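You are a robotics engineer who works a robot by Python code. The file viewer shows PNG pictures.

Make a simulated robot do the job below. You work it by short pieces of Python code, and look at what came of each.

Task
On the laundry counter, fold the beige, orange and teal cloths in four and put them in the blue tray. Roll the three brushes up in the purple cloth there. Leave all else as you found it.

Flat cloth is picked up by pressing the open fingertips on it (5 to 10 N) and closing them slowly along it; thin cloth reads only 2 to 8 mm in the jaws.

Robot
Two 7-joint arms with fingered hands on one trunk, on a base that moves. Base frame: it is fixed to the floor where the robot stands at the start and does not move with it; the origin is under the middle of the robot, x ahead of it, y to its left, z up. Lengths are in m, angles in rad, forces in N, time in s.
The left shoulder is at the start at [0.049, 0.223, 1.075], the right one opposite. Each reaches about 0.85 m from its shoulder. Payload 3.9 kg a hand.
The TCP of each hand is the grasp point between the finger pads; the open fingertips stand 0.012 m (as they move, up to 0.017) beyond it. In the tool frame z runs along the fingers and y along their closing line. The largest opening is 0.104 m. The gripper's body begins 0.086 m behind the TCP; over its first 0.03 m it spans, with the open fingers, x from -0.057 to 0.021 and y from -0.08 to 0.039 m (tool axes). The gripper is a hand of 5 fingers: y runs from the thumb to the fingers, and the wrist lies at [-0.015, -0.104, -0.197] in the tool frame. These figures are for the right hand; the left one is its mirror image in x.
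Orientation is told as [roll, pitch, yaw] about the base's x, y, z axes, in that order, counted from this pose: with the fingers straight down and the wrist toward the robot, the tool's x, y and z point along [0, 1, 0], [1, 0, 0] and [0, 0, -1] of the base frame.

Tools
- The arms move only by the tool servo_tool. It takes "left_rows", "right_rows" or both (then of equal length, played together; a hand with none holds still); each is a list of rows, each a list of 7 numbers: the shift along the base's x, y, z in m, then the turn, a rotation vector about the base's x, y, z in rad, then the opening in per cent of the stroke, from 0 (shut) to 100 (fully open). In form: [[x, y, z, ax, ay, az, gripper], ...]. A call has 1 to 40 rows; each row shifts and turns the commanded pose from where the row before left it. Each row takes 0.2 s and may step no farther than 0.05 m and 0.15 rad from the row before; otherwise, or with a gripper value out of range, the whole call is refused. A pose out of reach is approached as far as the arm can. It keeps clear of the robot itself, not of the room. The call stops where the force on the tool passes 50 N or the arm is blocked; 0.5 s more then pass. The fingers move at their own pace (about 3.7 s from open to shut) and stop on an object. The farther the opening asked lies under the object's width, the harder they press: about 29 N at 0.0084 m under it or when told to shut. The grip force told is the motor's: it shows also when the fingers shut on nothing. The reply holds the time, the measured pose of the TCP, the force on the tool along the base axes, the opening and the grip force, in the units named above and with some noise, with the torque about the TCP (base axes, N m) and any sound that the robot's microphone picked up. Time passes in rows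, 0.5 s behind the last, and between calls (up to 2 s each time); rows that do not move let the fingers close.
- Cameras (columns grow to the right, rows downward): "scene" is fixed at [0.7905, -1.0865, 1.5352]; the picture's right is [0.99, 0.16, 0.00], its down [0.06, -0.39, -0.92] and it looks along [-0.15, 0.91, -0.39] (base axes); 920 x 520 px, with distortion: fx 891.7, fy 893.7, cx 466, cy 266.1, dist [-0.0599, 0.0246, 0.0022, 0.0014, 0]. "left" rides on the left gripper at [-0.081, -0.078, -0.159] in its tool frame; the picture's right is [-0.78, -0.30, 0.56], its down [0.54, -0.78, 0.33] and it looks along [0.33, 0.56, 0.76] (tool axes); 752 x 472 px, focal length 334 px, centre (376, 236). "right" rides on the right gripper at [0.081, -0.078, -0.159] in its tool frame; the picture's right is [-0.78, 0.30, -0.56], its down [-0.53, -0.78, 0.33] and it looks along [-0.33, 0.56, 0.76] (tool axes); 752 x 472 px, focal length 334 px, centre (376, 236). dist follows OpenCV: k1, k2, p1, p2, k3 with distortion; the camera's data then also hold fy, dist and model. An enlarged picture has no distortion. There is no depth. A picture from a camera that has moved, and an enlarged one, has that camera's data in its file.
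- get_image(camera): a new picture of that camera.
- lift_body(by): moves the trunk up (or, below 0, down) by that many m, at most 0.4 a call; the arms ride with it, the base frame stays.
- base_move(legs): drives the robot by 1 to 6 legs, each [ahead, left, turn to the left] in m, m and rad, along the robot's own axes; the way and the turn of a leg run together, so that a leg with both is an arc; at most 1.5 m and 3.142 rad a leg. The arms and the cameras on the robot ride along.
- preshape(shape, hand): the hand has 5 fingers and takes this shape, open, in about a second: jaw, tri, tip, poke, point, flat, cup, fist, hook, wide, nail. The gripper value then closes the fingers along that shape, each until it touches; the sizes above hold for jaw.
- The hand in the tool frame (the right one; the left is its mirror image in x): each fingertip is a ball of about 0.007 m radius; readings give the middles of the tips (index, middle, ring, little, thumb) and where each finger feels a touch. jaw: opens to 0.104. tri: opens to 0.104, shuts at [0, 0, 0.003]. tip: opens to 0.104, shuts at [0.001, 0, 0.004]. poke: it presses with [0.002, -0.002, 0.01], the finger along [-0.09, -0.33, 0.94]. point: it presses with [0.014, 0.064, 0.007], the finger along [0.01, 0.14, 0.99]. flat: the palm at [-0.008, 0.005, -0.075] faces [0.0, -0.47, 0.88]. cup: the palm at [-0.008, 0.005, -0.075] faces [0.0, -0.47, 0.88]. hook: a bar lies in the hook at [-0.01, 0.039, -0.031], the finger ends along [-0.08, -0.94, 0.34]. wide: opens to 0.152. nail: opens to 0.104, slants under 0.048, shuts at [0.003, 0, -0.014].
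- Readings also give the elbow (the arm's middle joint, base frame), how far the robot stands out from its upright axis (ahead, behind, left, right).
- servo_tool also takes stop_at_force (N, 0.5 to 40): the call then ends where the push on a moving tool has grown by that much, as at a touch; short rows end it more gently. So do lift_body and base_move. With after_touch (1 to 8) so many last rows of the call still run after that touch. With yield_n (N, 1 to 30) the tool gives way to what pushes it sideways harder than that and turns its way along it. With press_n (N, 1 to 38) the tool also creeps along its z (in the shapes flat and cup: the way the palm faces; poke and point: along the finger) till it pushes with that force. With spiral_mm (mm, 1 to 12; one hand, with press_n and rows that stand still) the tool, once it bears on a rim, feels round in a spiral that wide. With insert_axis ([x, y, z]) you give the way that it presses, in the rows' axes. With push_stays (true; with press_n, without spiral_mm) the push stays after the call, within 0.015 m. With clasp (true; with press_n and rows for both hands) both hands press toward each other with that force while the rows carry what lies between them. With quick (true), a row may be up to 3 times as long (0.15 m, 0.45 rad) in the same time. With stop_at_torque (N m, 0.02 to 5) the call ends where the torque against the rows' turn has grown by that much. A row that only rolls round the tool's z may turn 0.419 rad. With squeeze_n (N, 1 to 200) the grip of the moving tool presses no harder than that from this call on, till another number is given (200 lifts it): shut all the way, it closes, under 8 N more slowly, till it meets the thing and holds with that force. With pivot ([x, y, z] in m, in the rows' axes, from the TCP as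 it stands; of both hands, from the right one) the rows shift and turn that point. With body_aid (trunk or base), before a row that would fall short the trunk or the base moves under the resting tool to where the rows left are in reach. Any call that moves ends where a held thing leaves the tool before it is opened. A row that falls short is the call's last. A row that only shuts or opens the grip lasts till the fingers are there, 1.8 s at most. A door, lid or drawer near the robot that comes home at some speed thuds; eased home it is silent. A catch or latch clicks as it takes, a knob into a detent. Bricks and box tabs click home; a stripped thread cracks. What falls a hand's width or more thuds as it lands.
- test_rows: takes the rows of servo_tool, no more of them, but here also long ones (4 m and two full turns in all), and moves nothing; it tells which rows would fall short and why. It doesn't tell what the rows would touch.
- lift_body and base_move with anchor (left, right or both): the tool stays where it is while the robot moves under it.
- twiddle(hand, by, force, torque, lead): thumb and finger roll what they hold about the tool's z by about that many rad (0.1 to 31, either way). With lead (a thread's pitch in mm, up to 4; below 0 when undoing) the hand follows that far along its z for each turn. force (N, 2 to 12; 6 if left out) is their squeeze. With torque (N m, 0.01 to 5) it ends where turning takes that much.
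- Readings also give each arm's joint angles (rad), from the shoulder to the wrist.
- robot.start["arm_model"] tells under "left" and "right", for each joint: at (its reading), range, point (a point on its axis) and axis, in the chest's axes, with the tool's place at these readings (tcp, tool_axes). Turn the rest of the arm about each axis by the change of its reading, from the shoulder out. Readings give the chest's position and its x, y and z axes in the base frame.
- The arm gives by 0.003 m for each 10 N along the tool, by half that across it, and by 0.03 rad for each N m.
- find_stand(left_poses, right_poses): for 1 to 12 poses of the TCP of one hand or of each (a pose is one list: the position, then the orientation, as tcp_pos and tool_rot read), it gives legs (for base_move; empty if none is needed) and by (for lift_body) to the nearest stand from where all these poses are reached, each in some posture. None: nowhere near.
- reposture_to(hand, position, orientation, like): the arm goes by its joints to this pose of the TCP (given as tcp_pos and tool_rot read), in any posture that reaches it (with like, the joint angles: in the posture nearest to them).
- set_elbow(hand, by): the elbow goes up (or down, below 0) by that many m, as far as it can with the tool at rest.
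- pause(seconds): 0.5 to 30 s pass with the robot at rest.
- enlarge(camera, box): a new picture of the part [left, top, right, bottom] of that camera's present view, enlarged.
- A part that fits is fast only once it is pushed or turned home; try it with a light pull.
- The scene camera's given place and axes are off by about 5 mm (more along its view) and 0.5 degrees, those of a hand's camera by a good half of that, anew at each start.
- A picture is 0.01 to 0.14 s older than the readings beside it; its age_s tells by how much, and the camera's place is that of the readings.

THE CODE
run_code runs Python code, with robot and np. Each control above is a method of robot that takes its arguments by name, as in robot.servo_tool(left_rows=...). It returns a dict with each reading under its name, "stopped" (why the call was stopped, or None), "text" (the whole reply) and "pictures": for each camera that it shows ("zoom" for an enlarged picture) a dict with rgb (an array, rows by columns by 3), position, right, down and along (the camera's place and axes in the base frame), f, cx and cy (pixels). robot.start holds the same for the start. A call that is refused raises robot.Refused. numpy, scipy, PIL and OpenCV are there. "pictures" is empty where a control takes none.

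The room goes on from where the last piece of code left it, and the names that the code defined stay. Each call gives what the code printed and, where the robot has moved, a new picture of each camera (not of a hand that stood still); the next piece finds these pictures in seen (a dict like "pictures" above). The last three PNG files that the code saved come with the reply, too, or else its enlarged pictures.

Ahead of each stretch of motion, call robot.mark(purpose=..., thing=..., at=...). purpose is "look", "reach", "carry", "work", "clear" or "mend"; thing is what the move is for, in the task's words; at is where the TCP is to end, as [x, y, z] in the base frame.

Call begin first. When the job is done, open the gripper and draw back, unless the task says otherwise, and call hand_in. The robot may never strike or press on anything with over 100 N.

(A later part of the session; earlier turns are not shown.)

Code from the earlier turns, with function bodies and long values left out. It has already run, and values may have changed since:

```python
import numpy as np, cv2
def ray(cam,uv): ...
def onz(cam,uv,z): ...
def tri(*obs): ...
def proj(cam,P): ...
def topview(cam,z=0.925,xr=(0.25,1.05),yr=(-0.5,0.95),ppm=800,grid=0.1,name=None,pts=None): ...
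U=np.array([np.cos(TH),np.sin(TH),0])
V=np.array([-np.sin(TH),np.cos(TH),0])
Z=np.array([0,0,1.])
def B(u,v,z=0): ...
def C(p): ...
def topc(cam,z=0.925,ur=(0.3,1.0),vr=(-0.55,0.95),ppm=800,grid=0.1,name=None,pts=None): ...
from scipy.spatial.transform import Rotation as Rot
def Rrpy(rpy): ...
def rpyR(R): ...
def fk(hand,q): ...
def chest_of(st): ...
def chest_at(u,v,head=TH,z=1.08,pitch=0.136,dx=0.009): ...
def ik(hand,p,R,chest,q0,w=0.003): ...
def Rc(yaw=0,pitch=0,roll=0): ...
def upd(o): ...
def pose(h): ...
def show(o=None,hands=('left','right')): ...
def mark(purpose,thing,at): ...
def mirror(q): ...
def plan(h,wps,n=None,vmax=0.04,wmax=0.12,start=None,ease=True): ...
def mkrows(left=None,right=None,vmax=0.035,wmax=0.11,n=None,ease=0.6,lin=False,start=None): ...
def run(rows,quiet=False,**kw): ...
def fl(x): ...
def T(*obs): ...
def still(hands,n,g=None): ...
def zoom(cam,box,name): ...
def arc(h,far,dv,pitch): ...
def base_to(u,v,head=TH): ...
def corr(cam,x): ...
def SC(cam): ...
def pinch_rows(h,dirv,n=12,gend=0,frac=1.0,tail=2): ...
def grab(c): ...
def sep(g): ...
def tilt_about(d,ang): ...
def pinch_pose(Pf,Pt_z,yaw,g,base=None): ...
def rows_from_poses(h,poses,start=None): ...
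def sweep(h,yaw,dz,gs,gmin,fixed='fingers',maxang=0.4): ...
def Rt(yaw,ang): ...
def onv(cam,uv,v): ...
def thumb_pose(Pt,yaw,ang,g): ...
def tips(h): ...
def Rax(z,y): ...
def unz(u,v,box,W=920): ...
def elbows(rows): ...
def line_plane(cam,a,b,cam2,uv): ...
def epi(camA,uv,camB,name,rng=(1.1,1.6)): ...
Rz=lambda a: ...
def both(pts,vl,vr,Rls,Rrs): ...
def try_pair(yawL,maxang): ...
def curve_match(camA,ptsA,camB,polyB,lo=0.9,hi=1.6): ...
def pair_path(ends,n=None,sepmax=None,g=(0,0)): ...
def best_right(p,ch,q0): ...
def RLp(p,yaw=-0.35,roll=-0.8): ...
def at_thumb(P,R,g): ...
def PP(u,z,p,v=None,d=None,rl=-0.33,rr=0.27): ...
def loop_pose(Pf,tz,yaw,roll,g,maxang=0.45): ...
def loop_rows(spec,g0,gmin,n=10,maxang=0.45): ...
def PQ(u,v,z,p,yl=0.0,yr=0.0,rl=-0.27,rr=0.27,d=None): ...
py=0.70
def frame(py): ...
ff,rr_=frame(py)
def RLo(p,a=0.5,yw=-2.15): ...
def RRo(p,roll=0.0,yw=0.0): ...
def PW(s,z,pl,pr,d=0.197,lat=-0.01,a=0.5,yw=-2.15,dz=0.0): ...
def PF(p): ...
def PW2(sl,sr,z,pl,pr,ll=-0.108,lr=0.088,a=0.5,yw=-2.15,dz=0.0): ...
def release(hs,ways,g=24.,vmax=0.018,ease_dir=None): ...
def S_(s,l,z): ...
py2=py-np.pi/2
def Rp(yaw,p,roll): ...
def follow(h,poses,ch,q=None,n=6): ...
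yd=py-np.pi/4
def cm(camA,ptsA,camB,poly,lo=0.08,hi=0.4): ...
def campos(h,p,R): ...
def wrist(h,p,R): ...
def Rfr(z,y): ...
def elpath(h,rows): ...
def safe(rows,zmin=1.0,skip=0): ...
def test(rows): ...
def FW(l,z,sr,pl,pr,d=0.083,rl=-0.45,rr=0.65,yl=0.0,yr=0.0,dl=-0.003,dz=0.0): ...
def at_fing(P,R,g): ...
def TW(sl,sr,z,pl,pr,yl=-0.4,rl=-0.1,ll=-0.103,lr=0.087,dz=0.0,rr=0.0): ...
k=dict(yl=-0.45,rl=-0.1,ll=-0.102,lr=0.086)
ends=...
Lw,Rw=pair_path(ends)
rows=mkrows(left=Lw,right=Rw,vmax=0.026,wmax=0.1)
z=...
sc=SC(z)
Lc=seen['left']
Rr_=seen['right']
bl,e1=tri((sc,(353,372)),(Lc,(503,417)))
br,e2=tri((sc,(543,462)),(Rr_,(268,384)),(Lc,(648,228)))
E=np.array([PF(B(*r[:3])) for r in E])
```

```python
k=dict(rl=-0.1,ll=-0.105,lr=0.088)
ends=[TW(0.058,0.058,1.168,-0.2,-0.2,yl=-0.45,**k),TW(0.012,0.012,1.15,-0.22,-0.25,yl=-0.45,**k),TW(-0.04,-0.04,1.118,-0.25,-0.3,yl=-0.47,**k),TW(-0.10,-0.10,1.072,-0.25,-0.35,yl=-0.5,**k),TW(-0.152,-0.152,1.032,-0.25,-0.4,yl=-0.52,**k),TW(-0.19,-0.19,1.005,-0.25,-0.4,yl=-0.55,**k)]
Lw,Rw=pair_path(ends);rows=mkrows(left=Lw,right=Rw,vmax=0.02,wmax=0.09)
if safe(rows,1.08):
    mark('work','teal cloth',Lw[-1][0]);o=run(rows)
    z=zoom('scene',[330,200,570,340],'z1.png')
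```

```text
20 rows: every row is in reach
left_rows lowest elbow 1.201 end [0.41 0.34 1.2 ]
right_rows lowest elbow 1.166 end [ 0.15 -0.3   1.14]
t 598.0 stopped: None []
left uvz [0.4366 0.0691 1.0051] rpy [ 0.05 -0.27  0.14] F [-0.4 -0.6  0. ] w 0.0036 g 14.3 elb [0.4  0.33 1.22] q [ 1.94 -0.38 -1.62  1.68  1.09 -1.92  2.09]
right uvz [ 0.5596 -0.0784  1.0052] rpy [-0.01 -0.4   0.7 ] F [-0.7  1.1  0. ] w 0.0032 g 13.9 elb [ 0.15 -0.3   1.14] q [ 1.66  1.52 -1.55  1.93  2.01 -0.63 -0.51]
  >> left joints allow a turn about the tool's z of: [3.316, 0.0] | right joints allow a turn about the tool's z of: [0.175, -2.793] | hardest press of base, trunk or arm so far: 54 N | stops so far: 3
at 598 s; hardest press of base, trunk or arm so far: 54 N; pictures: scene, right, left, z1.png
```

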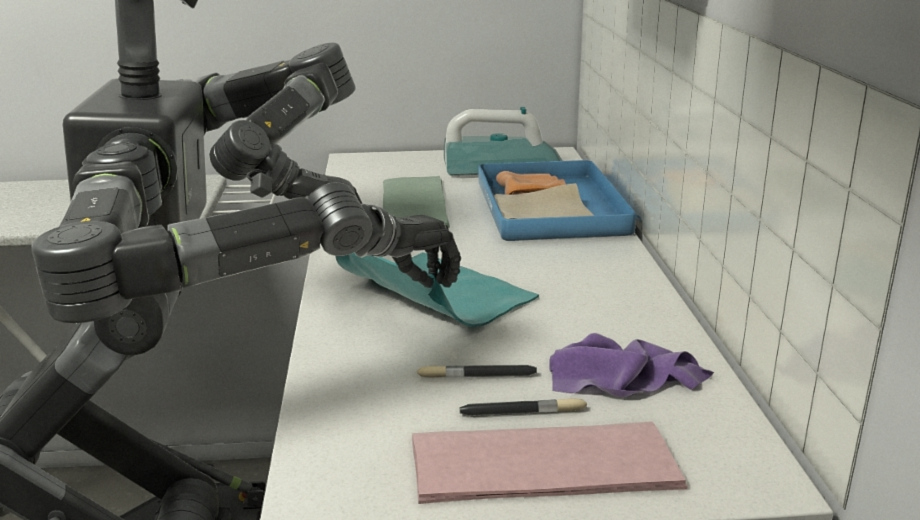

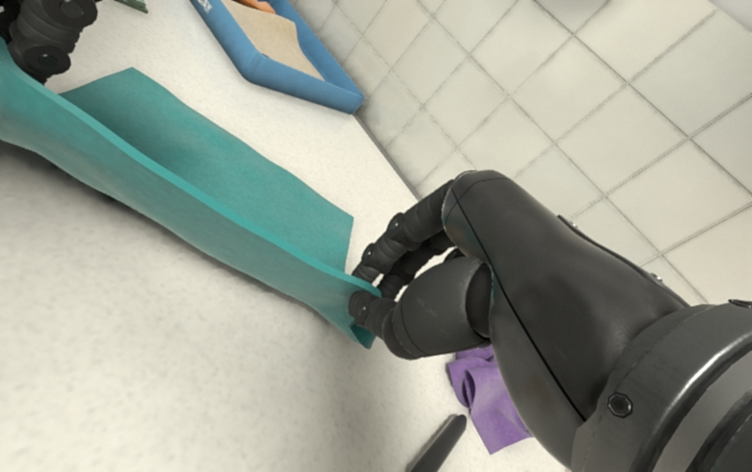

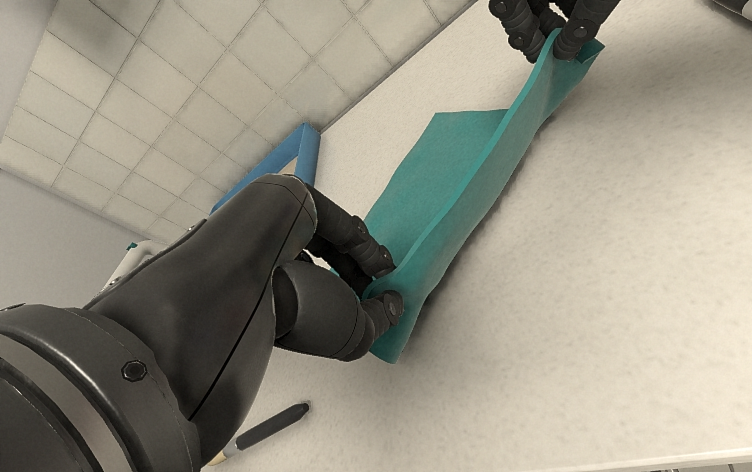

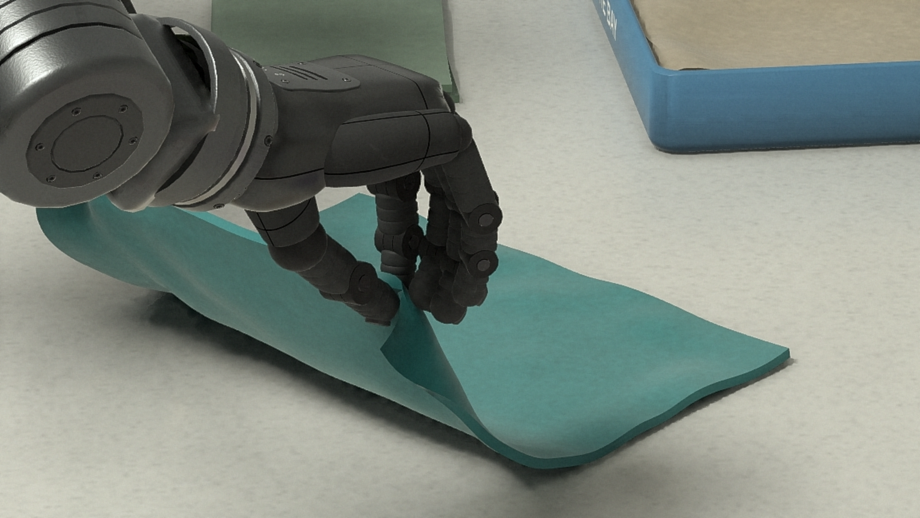

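```python
zc=SC(z);Lc=seen['left'];Rr_=seen['right']
fl_,e1=tri((zc,(358,194)),(Rr_,(132,68)));fr_,e2=tri((zc,(790,351)),(Rr_,(353,217)),(Lc,(436,113)))
a=PF(fl_);b=PF(fr_);print(a,e1,b,e2,np.linalg.norm(fl_-fr_))
sl=a[0]+(b[0]-a[0])*0.14-0.040;sr=a[0]+(b[0]-a[0])*0.88-0.039
mid=(a[1]+b[1])/2+0.003;k=dict(rl=-0.1,ll=mid-0.0965,lr=mid+0.0965);print(sl,sr,k)
ends=[TW(sl-0.12,sr-0.12,1.012,-0.12,-0.2,yl=-0.5,**k),TW(sl-0.075,sr-0.075,1.005,0.02,0.05,yl=-0.42,**k),TW(sl-0.035,sr-0.035,0.98,0.18,0.22,yl=-0.35,**k),TW(sl,sr,0.950,0.3,0.33,yl=-0.3,**k)]
Lw,Rw=pair_path(ends);rows=mkrows(left=Lw,right=Rw,vmax=0.016,wmax=0.08)
if safe(rows,1.08):
    mark('work','teal cloth',Lw[-1][0]);o=run(rows)
    z=zoom('scene',[360,200,580,340],'z1.png')
```

```text
[ 0.0151 -0.1535  0.9161] [0.0009, 0.0009] [0.0198 0.1122 0.9175] [0.0008, 0.0023, 0.0019] 0.2657171174369802
-0.024242 -0.019763999999999997 {'rl': -0.1, 'll': np.float64(-0.11415), 'lr': np.float64(0.07885)}
15 rows: every row is in reach
left_rows lowest elbow 1.127 end [0.44 0.51 1.13]
right_rows lowest elbow 1.157 end [ 0.4  -0.14  1.17]
t 601.7 stopped: None []
left uvz [0.5577 0.183  0.9496] rpy [-0.18  0.25  0.39] F [-1.2 -1.2  0.2] w 0.0036 g 14.3 elb [0.44 0.51 1.16] q [ 1.7   0.17 -1.56  1.65  1.2  -1.56  1.95]
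right uvz [0.6854 0.0376 0.9501] rpy [-0.    0.33  0.7 ] F [-0.4  0.7  0. ] w 0.0032 g 14.0 elb [ 0.4  -0.14  1.17] q [ 1.78  0.58 -1.7   1.14  1.74 -1.25 -0.16]
  >> left joints allow a turn about the tool's z of: [3.316, -1.745] | right joints allow a turn about the tool's z of: [2.269, -0.698] | hardest press of base, trunk or arm so far: 54 N | stops so far: 3
at 602 s; hardest press of base, trunk or arm so far: 54 N; pictures: scene, right, left, z1.png
```

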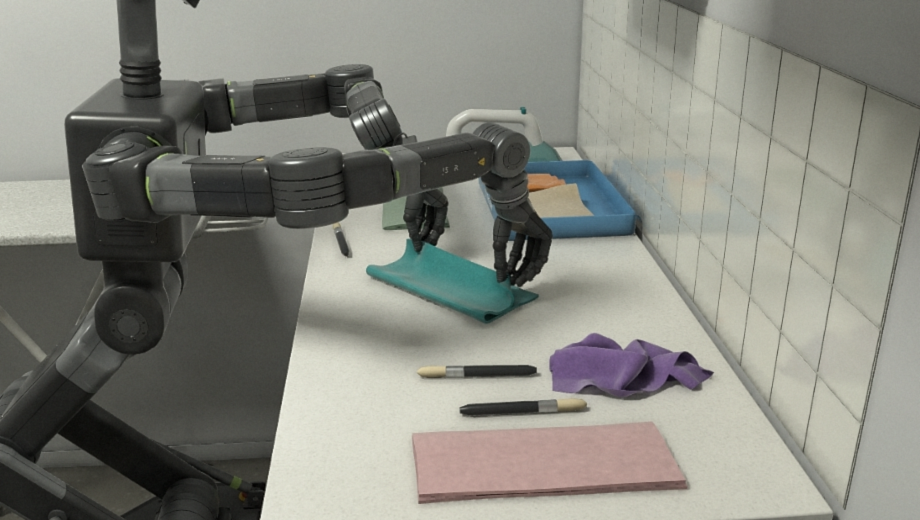

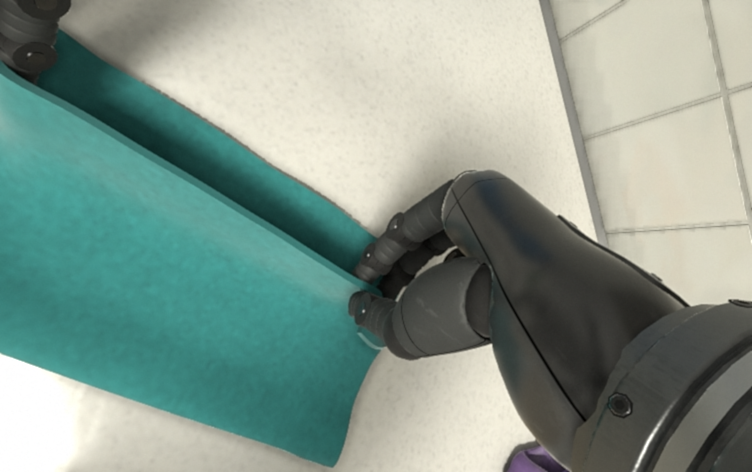

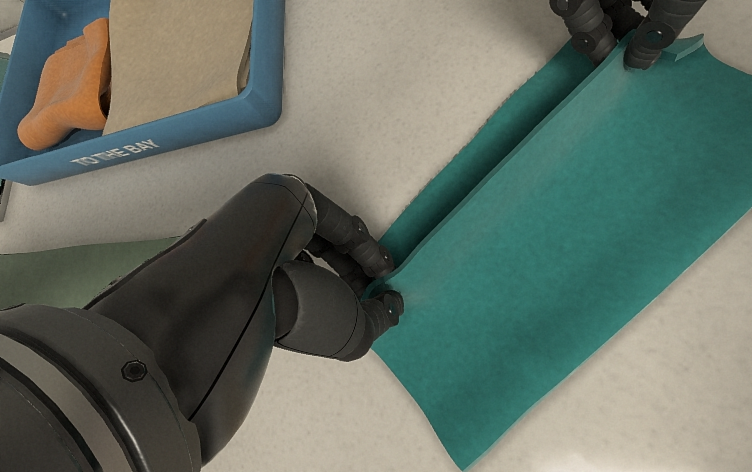

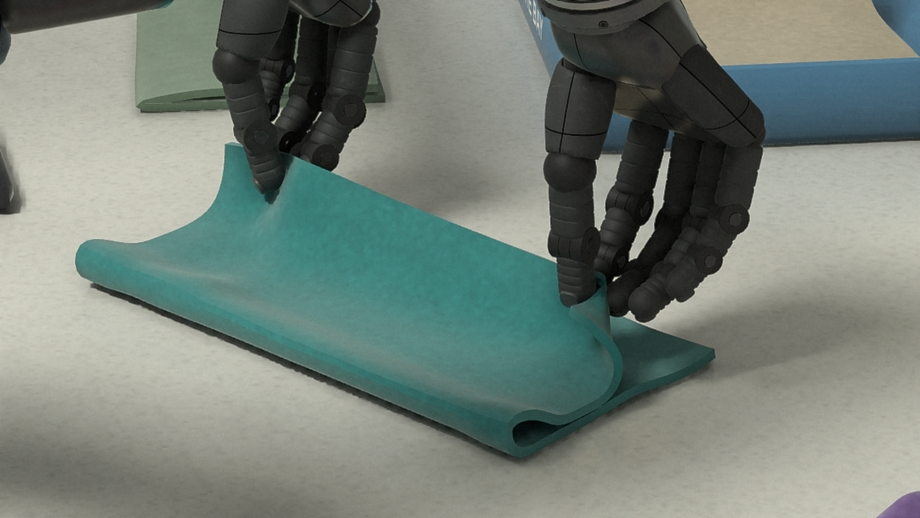

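```python
zc=SC(z);print(PF(onz(zc,(76,266),0.919)),PF(onz(zc,(512,440),0.919)))
pl,Rl=pose('left');pr,Rr=pose('right')
rows=release({'left':ff,'right':ff},dict(left=[(pl+0.028*ff+0.0*Z,Rl,26),(pl+0.048*ff+0.01*Z,Rl,28),(S_(0.02,-0.135,1.03),Rp(-0.3,0.0,-0.1),40)],right=[(pr+0.028*ff+0.0*Z,Rr,26),(pr+0.048*ff+0.01*Z,Rr,28),(pr+0.045*ff+0.08*Z,Rp(py-0.1,0.15,0),40)]))
if safe(rows,1.08):
    mark('clear','teal cloth',S_(0.02,-0.135,1.03));o=run(rows)
    z=zoom('scene',[350,210,570,350],'z1.png')
```

```text
[-0.1161 -0.1537  0.919 ] [-0.1069  0.1092  0.919 ]
14 rows: every row is in reach
left_rows lowest elbow 1.155 end [0.42 0.58 1.19]
right_rows lowest elbow 1.168 end [ 0.4  -0.12  1.2 ]
t 605.0 stopped: None []
left uvz [0.5776 0.2276 1.0305] rpy [-0.1   0.01 -0.3 ] F [-0.7 -0.8  0. ] w 0.04 g 0.1 elb [0.42 0.59 1.19] q [ 1.81  0.4  -1.49  1.79  1.22 -1.32  1.18]
right uvz [0.7202 0.0664 1.03  ] rpy [0.   0.16 0.6 ] F [-0.9  0.6  0.2] w 0.0412 g 0.1 elb [ 0.4  -0.12  1.2 ] q [ 1.87  0.54 -1.64  1.07  1.75 -1.22 -0.07]
  >> left joints allow a turn about the tool's z of: [2.443, -2.269] | right joints allow a turn about the tool's z of: [2.094, -0.698] | hardest press of base, trunk or arm so far: 54 N | stops so far: 3
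at 605 s; hardest press of base, trunk or arm so far: 54 N; pictures: scene, right, left, z1.png
```

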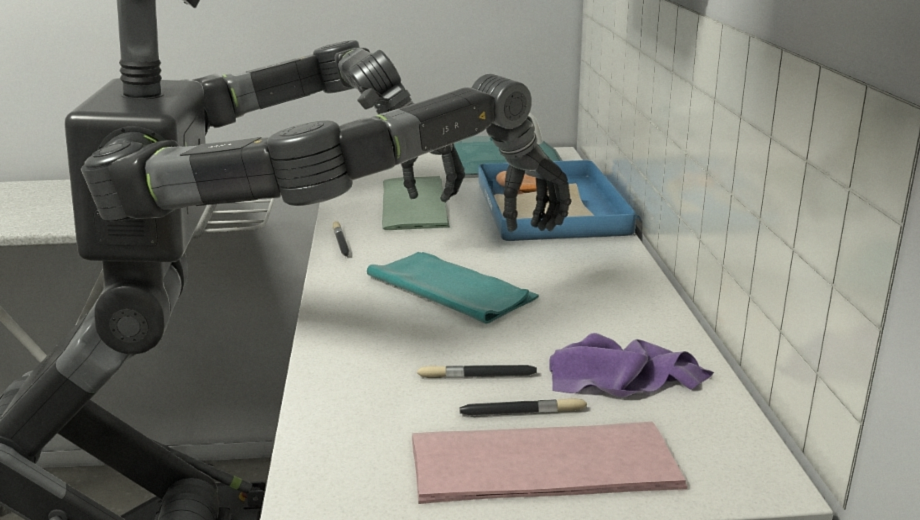

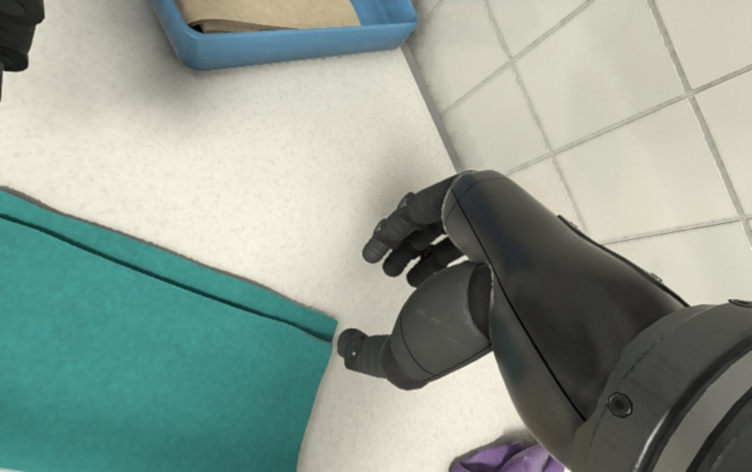

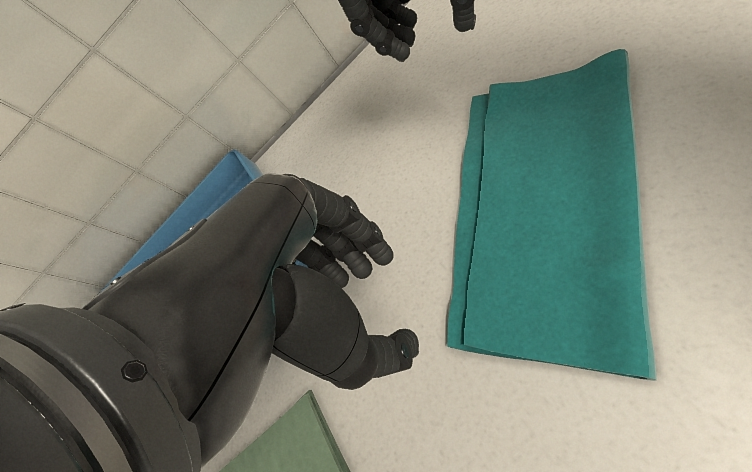

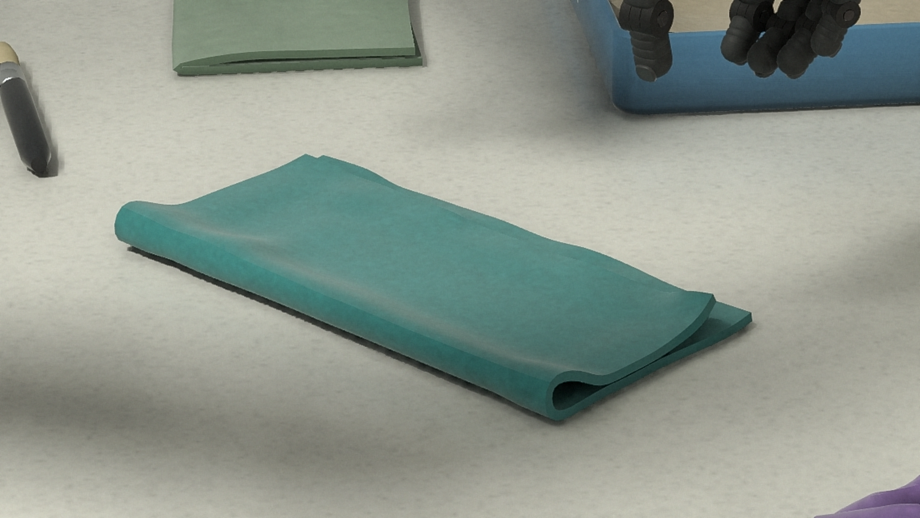

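```python
zc=SC(z);Lc=seen['left'];Rr_=seen['right']
p,e=tri((zc,(115,228)),(Lc,(655,379)));A_=PF(p);print('closed',A_,e)
for nm,q,zz in (('open bottom',(447,346),0.914),('open top',(463,343),0.918),('far bottom',(472,96),0.914),('far top',(491,84),0.925),('far closed',(626,51),0.922)): print(nm,PF(onz(Lc,q,zz)))
spec={'right':(S_(A_[0]+0.029,A_[1]+0.037,0.928),0.9197,yd,0.0)}
first,r2=loop_rows(spec,56,18,maxang=0.5)
p1,R1=first['right']
RLw=Rp(py2-0.3,-0.55,-0.3)
r1=mkrows(right=[(B(0.60,0.10,1.015),Rz(0.3)@Rc(0,-0.05,0),48),(p1+B(0.005,0,0.035),R1,56),(p1,R1,56)],left=[(S_(0.02,-0.16,1.03),Rp(-0.7,-0.2,-0.2),48),(S_(0.005,-0.195,1.015),Rp(-1.05,-0.45,-0.28),60),(S_(-0.005,-0.205,0.995),RLw,70)],vmax=0.03)
al=dict(r1);al['right_rows']=r1['right_rows']+r2['right_rows'];al['left_rows']=r1['left_rows']+[[0,0,0,0,0,0,70]]*len(r2['right_rows'])
if safe(al,1.08):
    mark('reach','teal cloth',p1)
    o=run(r1);print([PF(B(*t)).tolist() for t in tips('right')])
    z=zoom('scene',[320,200,500,320],'z1.png')
```

```text
closed [-0.1183 -0.1474  0.9221] [0.0015, 0.0015]
open bottom [ 0.0161 -0.1484  0.914 ]
open top [ 0.0021 -0.1441  0.918 ]
far bottom [0.0231 0.1166 0.914 ]
far top [8.000e-04 1.165e-01 9.250e-01]
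far closed [-0.1125  0.1234  0.922 ]
24 rows: every row is in reach
left_rows lowest elbow 1.044 end [0.33 0.7  1.04]
right_rows lowest elbow 1.164 end [ 0.39 -0.15  1.16]
at 605 s; hardest press of base, trunk or arm so far: 54 N; pictures: scene
```

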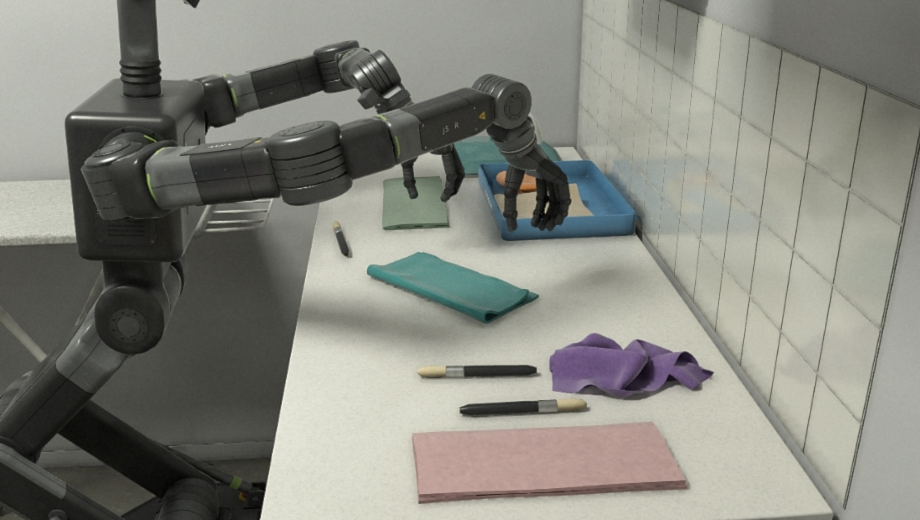

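```python
mark('reach','teal cloth',p1)
o=upd(robot.set_elbow(hand='left',by=0.12));show(o,['left'])
RLw=Rp(py2-0.35,-0.55,-0.25)
RLg=Rfr((-0.40,0.70,-0.60),(0.06,0.67,0.74))
Lw=[(S_(0.02,-0.16,1.03),Rp(-0.7,-0.2,-0.2),48),(S_(0.005,-0.195,1.015),Rp(-1.1,-0.45,-0.25),60),(S_(-0.005,-0.205,0.995),RLw,70)]
r1=mkrows(right=[(B(0.60,0.10,1.015),Rz(0.3)@Rc(0,-0.05,0),48),(p1+B(0.005,0,0.035),R1,56),(p1,R1,56)],left=Lw,vmax=0.03)
safe(mkrows(left=Lw+[at_thumb(S_(-0.035,-0.17,0.93),RLg,78),at_thumb(S_(-0.035,-0.11,0.93),RLg,72)]))
if safe(r1,1.1):
    o=run(r1);print([PF(B(*t)).tolist() for t in tips('right')])
    z=zoom('scene',[320,200,500,320],'z1.png')
```

```text
t 606.2 stopped: None []
left uvz [0.5769 0.2266 1.0301] rpy [-0.11  0.01 -0.3 ] F [-1.1 -0.6  0.3] w 0.04 g 0.0 elb [0.38 0.56 1.31] q [ 2.26  0.32 -2.04  1.79  1.52 -0.86  1.29]
19 rows: every row is in reach
left_rows lowest elbow 1.024 end [0.38 0.64 1.02]
12 rows: every row is in reach
left_rows lowest elbow 1.096 end [0.34 0.71 1.1 ]
right_rows lowest elbow 1.171 end [ 0.39 -0.16  1.17]
at 606 s; hardest press of base, trunk or arm so far: 54 N; pictures: scene
```

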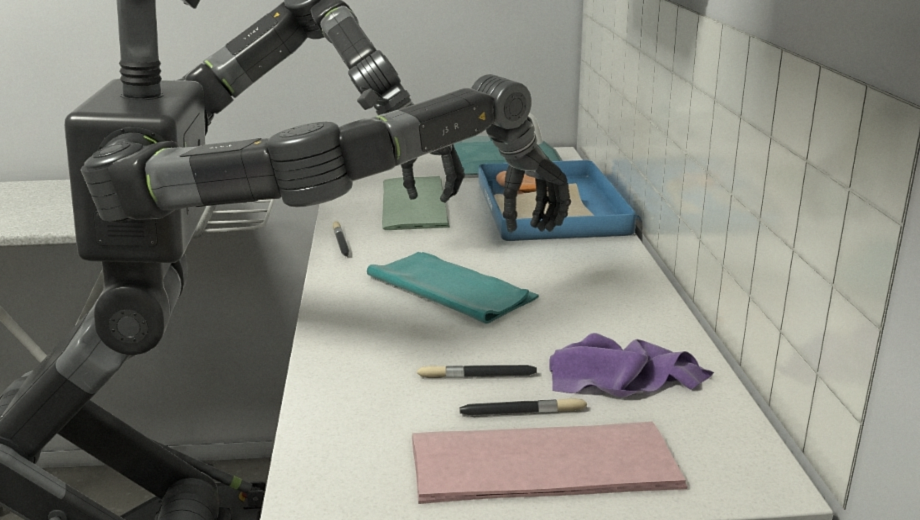

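```python
cands={'pitch first':[(S_(0.02,-0.16,1.035),Rp(-0.4,-0.45,-0.1),48),(S_(0.005,-0.195,1.02),Rp(-0.8,-0.62,-0.2),60),(S_(-0.005,-0.205,0.995),RLw,70)],
'yaw first':[(S_(0.02,-0.16,1.03),Rp(-0.9,-0.05,-0.3),48),(S_(0.005,-0.195,1.015),Rp(-1.3,-0.25,-0.45),60),(S_(-0.005,-0.205,0.995),RLw,70)],
'direct':[(S_(0.01,-0.17,1.025),Rp(-0.75,-0.3,-0.15),48),(S_(0.0,-0.195,1.01),Rp(-1.05,-0.48,-0.2),60),(S_(-0.005,-0.205,0.995),RLw,70)]}
best=None
for nm,Lw in cands.items():
    rows=mkrows(left=Lw+[at_thumb(S_(-0.035,-0.17,0.93),RLg,78),at_thumb(S_(-0.035,-0.11,0.93),RLg,72)])
    e1=elpath('left',mkrows(left=Lw))[-1];e2=elpath('left',rows)[-1];print(nm,np.round(e1,3),np.round(e2,3))
    if best is None or e2[2]>best[0]: best=(e2[2],Lw)
r1=mkrows(right=[(B(0.60,0.10,1.015),Rz(0.3)@Rc(0,-0.05,0),48),(p1+B(0.005,0,0.035),R1,56),(p1,R1,56)],left=best[1],vmax=0.03)
if safe(r1,1.09):
    o=run(r1);print([PF(B(*t)).tolist() for t in tips('right')])
    z=zoom('scene',[320,200,500,320],'z1.png')
```

```text
pitch first [0.347 0.693 1.212] [0.374 0.637 1.014]
yaw first [0.337 0.712 1.092] [0.377 0.638 1.024]
direct [0.338 0.712 1.1  ] [0.377 0.638 1.023]
17 rows: every row is in reach
left_rows lowest elbow 1.092 end [0.34 0.71 1.09]
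right_rows lowest elbow 1.172 end [ 0.39 -0.16  1.17]
t 610.8 stopped: None []
left uvz [0.5124 0.2648 0.995 ] rpy [-0.25 -0.55 -1.22] F [-1.3 -0.9  0.4] w 0.0736 g 0.0 elb [0.34 0.71 1.1 ] q [ 1.45  0.87 -1.44  1.92  2.22 -0.54 -0.62]
right uvz [0.4737 0.142  0.9279] rpy [-0.   -0.13 -0.09] F [-0.8  0.8  0. ] w 0.0572 g 0.1 elb [ 0.38 -0.15  1.19] q [ 1.85  0.64 -1.9   2.44  0.79 -1.58  1.96]
  >> left joints allow a turn about the tool's z of: [2.793, -0.175] | right joints allow a turn about the tool's z of: [1.047, -1.222] | hardest press of base, trunk or arm so far: 54 N | stops so far: 3
[[-0.0845, -0.1147, 0.9282], [-0.097, -0.1032, 0.9288], [-0.1082, -0.0913, 0.9331], [-0.1183, -0.0808, 0.9443], [-0.1392, -0.1617, 0.9201]]
at 611 s; hardest press of base, trunk or arm so far: 54 N; pictures: scene, right, left, z1.png
```

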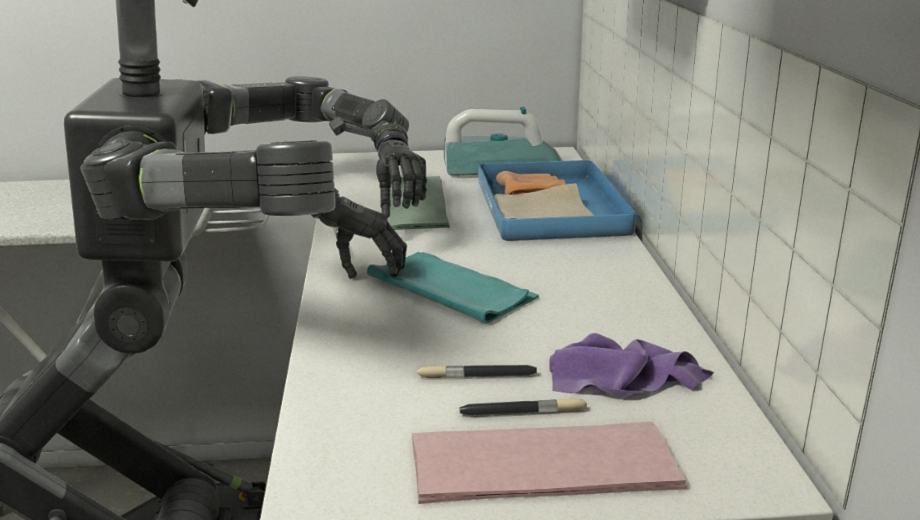

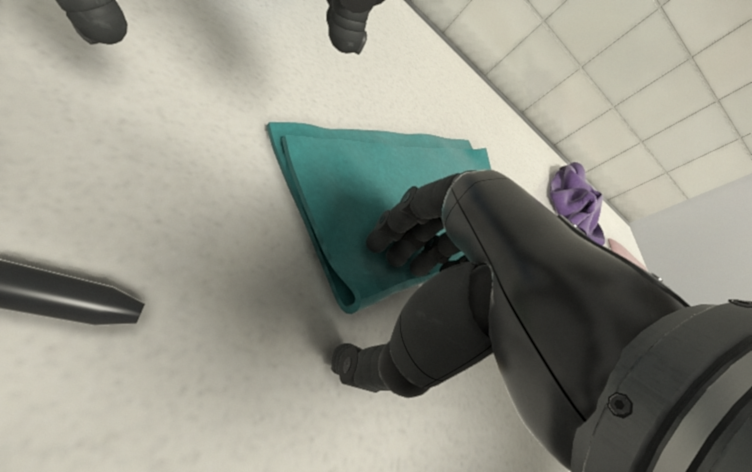

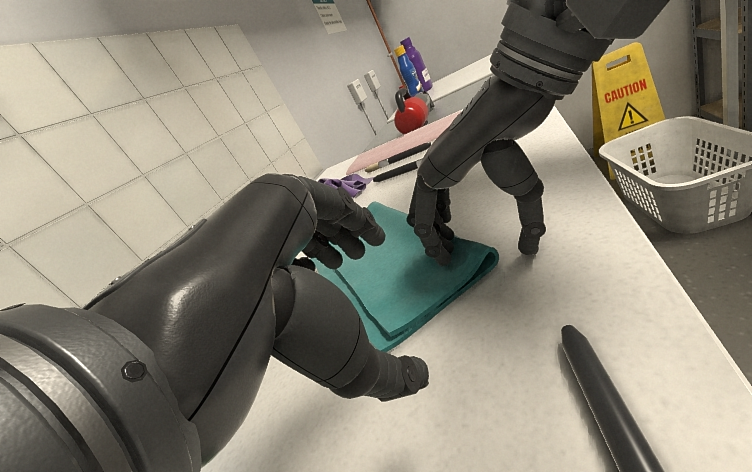

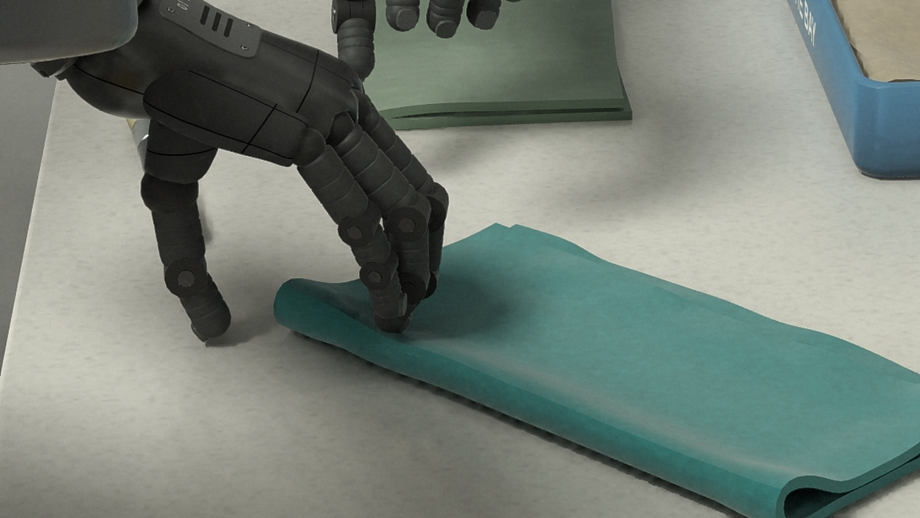

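```python
mark('work','teal cloth',first['right'][0])
o=run(r2,squeeze_n=16)
print([PF(B(*t)).tolist() for t in tips('right')],PF(pose('right')[0]))
z2=zoom('left',[370,170,570,360],'z2.png')
```

```text
t 614.8 stopped: None []
right uvz [0.4929 0.1399 0.9287] rpy [-0.01 -0.29 -0.08] F [-0.2  1.1  2.5] w 0.0066 g 16.0 elb [ 0.39 -0.14  1.18] q [ 1.83  0.61 -1.98  2.45  0.57 -1.66  2.02]
  >> left_mean force: [-1.13, -1.37, 0.24] | right_mean force: [-0.73, 0.68, 0.94] | right joints allow a turn about the tool's z of: [1.047, -1.396] | hardest press of base, trunk or arm so far: 54 N | stops so far: 3
[[-0.0893, -0.1189, 0.9271], [-0.1016, -0.108, 0.9271], [-0.1159, -0.099, 0.9297], [-0.1285, -0.0905, 0.9423], [-0.1053, -0.1286, 0.9257]] [-0.1008 -0.1226  0.9287]
at 615 s; hardest press of base, trunk or arm so far: 54 N; pictures: scene, right, z2.png
```

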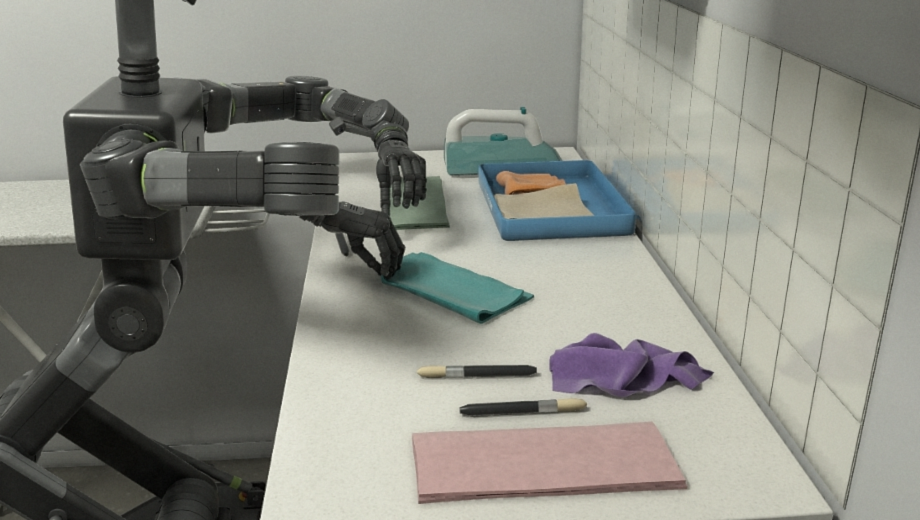

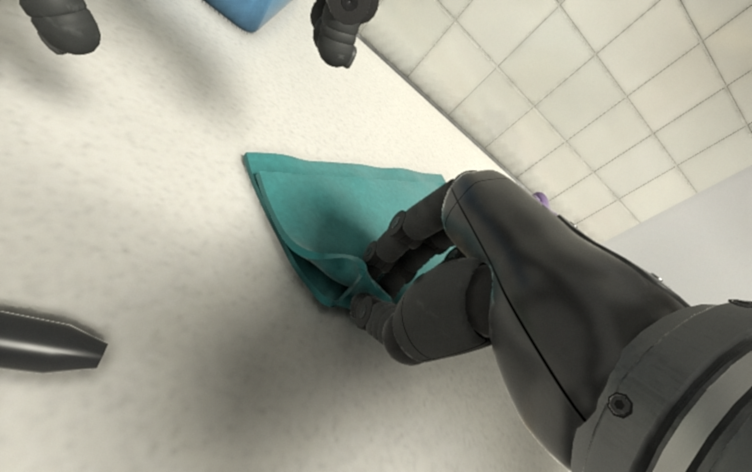

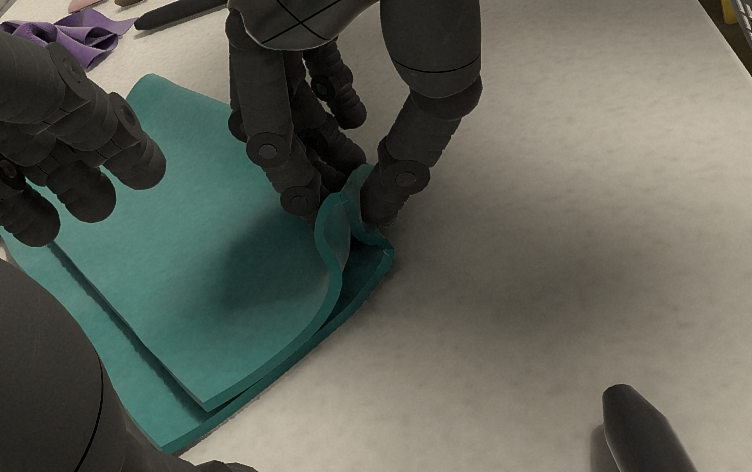

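```python
for l,pt,rl in ((-0.08,-0.5,0.68),(-0.075,-0.45,0.68),(-0.072,-0.42,0.68),(-0.07,-0.4,0.65)):
    Rw=[(S_(-0.097,-0.116,0.95),Rp(yd-0.1,-0.36,0.08),0),(S_(-0.094,-0.098,0.99),Rp(py2+0.38,-0.45,0.42),0),(S_(-0.093,l,1.01),Rp(py2+0.15,pt,rl),0)]
    rows=mkrows(right=Rw,vmax=0.016,wmax=0.09)
    if safe(rows,1.08):
        print(l,pt,rl);mark('work','teal cloth',Rw[-1][0]);o=run(rows)
        z2=zoom('left',[340,150,590,400],'z2.png');break
```

```text
10 rows: right hand would fall short: row 5, 6, 7, 9 (row 5: joint 4 at its end (1 is at the shoulder); short by 0.004 m and 0.035 rad; the last pose is in reach with the trunk moved by 0.05 m; with body_aid the robot looks for a place from which the rows are in reach)
right_rows lowest elbow 1.138 end [ 0.38 -0.16  1.14]
10 rows: right hand would fall short: row 5, 6, 8 (row 5: joint 4 at its end (1 is at the shoulder); short by 0.004 m and 0.035 rad; the last pose is in reach with the trunk moved by 0.05 m; with body_aid the robot looks for a place from which the rows are in reach)
right_rows lowest elbow 1.141 end [ 0.37 -0.18  1.14]
10 rows: right hand would fall short: row 5, 6, 8 (row 5: joint 4 at its end (1 is at the shoulder); short by 0.004 m and 0.035 rad; the last pose is in reach with the trunk moved by 0.05 m; with body_aid the robot looks for a place from which the rows are in reach)
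right_rows lowest elbow 1.143 end [ 0.36 -0.18  1.14]
10 rows: right hand would fall short: row 6 (row 6: joint 4 at its end (1 is at the shoulder); short by 0.011 m and 0.105 rad; the last pose is in reach with the trunk moved by 0.05 m; with body_aid the robot looks for a place from which the rows are in reach)
right_rows lowest elbow 1.15 end [ 0.36 -0.19  1.15]
at 615 s; hardest press of base, trunk or arm so far: 54 N; pictures: scene
```

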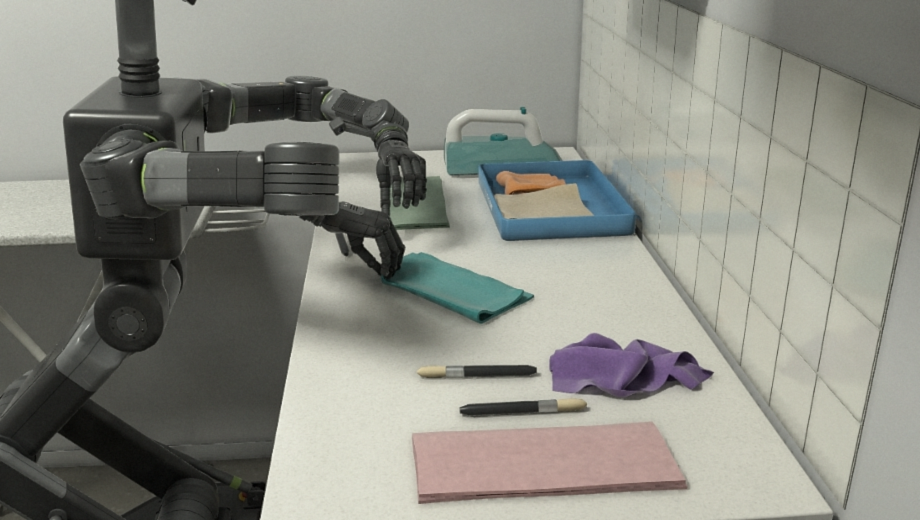

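```python
for l,pt,rl,s_ in ((-0.078,-0.46,0.68,-0.091),(-0.074,-0.42,0.68,-0.09),(-0.07,-0.38,0.68,-0.09)):
    Rw=[(S_(-0.096,-0.114,0.95),Rp(yd-0.1,-0.3,0.08),0),(S_(-0.092,-0.095,0.99),Rp(py2+0.36,-0.34,0.4),0),(S_(s_,l,1.01),Rp(py2+0.15,pt,rl),0)]
    rows=mkrows(right=Rw,vmax=0.016,wmax=0.09)
    if safe(rows,1.08):
        print(l,pt,rl);mark('work','teal cloth',Rw[-1][0]);o=run(rows)
        z2=zoom('left',[340,150,590,400],'z2.png');break
```

```text
11 rows: right hand would fall short: row 9, 11 (row 9: joint 4 at its end (1 is at the shoulder); short by 0.007 m and 0.07 rad; the last pose is in reach with the trunk moved by 0.05 m; with body_aid the robot looks for a place from which the rows are in reach)
right_rows lowest elbow 1.151 end [ 0.38 -0.17  1.15]
11 rows: right hand would fall short: row 9 (row 9: joint 4 at its end (1 is at the shoulder); short by 0.004 m and 0.035 rad; the last pose is in reach with the trunk moved by 0.05 m; with body_aid the robot looks for a place from which the rows are in reach)
right_rows lowest elbow 1.154 end [ 0.37 -0.18  1.15]
11 rows: right hand would fall short: row 11 (row 11: joint 4 at its end (1 is at the shoulder); short by 0.005 m and 0.035 rad; the last pose is in reach with the trunk moved by 0.05 m; with body_aid the robot looks for a place from which the rows are in reach)
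right_rows lowest elbow 1.156 end [ 0.36 -0.19  1.16]
at 615 s; hardest press of base, trunk or arm so far: 54 N; pictures: scene
```

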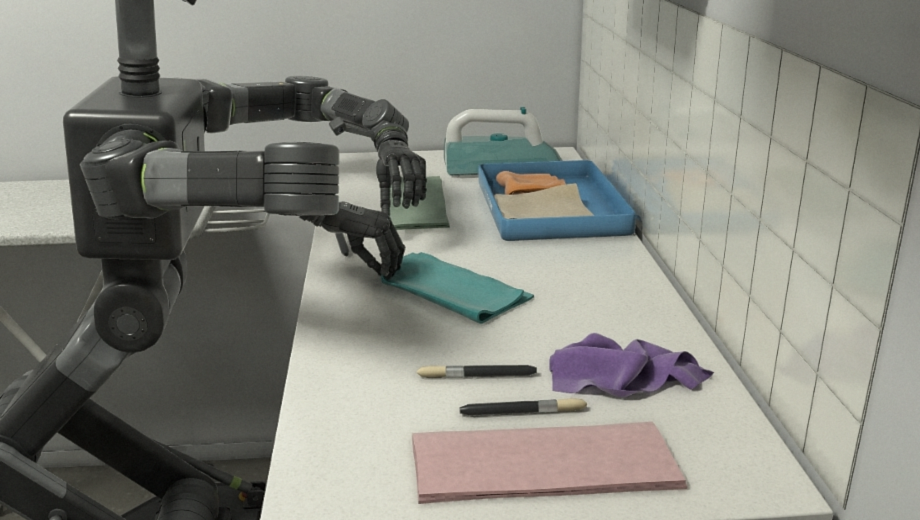

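```python
for l,pt,rl,s_ in ((-0.078,-0.45,0.66,-0.083),(-0.074,-0.4,0.64,-0.083),(-0.072,-0.36,0.6,-0.083)):
    Rw=[(S_(-0.094,-0.114,0.95),Rp(yd-0.1,-0.3,0.08),0),(S_(-0.087,-0.095,0.99),Rp(py2+0.38,-0.34,0.38),0),(S_(s_,l,1.012),Rp(py2+0.18,pt,rl),0)]
    rows=mkrows(right=Rw,vmax=0.016,wmax=0.09)
    if safe(rows,1.08):
        print(l,pt,rl);mark('work','teal cloth',Rw[-1][0]);o=run(rows)
        z2=zoom('left',[340,150,590,400],'z2.png');break
```

```text
11 rows: every row is in reach
right_rows lowest elbow 1.16 end [ 0.37 -0.17  1.16]
-0.078 -0.45 0.66
t 617.7 stopped: None []
right uvz [0.5363 0.1177 1.0106] rpy [ 0.66 -0.45 -0.69] F [-0.6  1.1 -0.1] w 0.0058 g 15.5 elb [ 0.37 -0.18  1.16] q [ 1.78  0.74 -1.88  2.51  0.27 -1.82  2.5 ]
  >> right joints allow a turn about the tool's z of: [0.524, 0.0] | hardest press of base, trunk or arm so far: 54 N | stops so far: 3
at 618 s; hardest press of base, trunk or arm so far: 54 N; pictures: scene, right, z2.png
```

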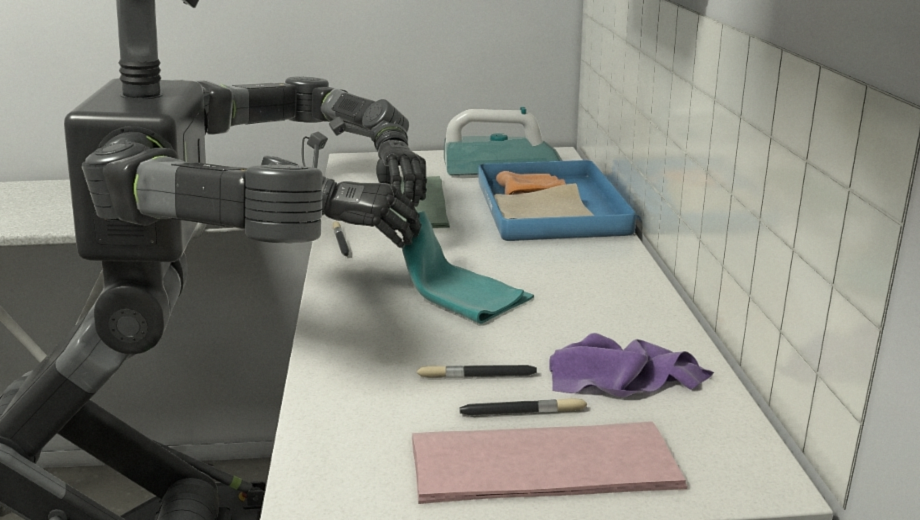

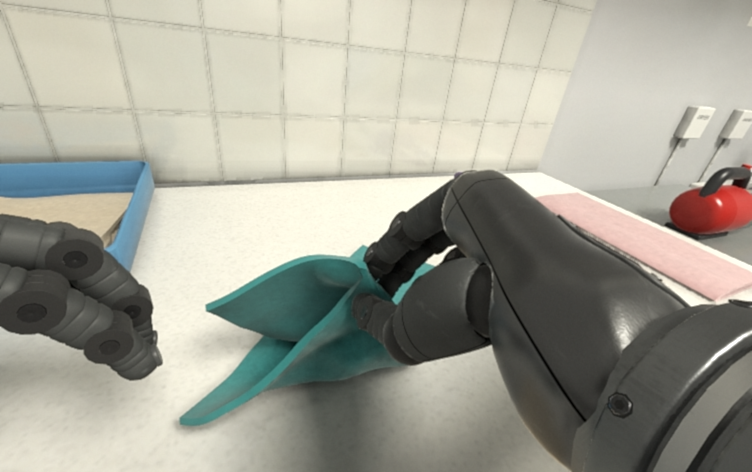

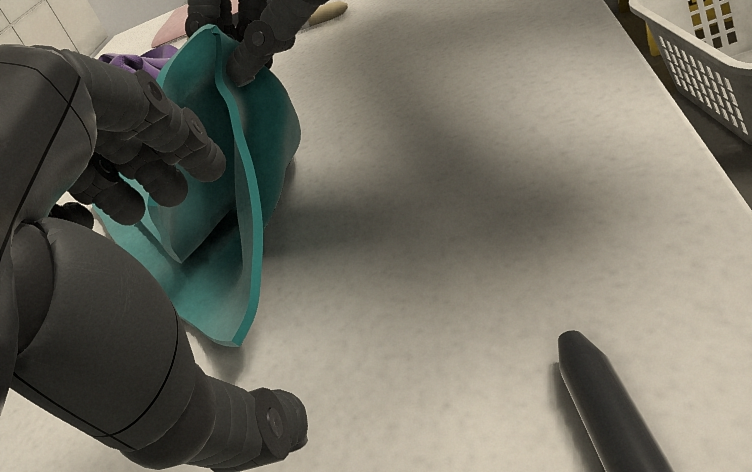

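```python
Rr_=seen['right'];Lz=z2
zs=zoom('scene',[380,190,480,290],'zs.png');zr=zoom('right',[150,230,420,440],'zr.png')
p,e=tri((Rr_,(181,421)),(Lz,(237,345)));print('bot',PF(p),e)
o_,d_=ray(Rr_,(207,308))
for t in (0.15,0.16,0.17,0.18,0.19,0.2,0.21): P=o_+t*d_;print(t,PF(P),np.round(proj(Lz,P)),np.round(proj(SC(zs),P)))
```

```text
bot [-0.0017 -0.154   0.9291] [0.0019, 0.0019]
0.15 [-0.0445 -0.152   1.0399] [191.  63.] [284.  23.]
0.16 [-0.0381 -0.1478  1.0335] [181.  85.] [308.  40.]
0.17 [-0.0316 -0.1436  1.0272] [171. 107.] [332.  56.]
0.18 [-0.0251 -0.1393  1.0208] [162. 128.] [356.  73.]
0.19 [-0.0187 -0.1351  1.0145] [153. 148.] [379.  89.]
0.2 [-0.0122 -0.1309  1.0082] [144. 167.] [403. 105.]
0.21 [-0.0058 -0.1266  1.0018] [136. 185.] [426. 122.]
at 618 s; hardest press of base, trunk or arm so far: 54 N; pictures: zs.png, zr.png
```

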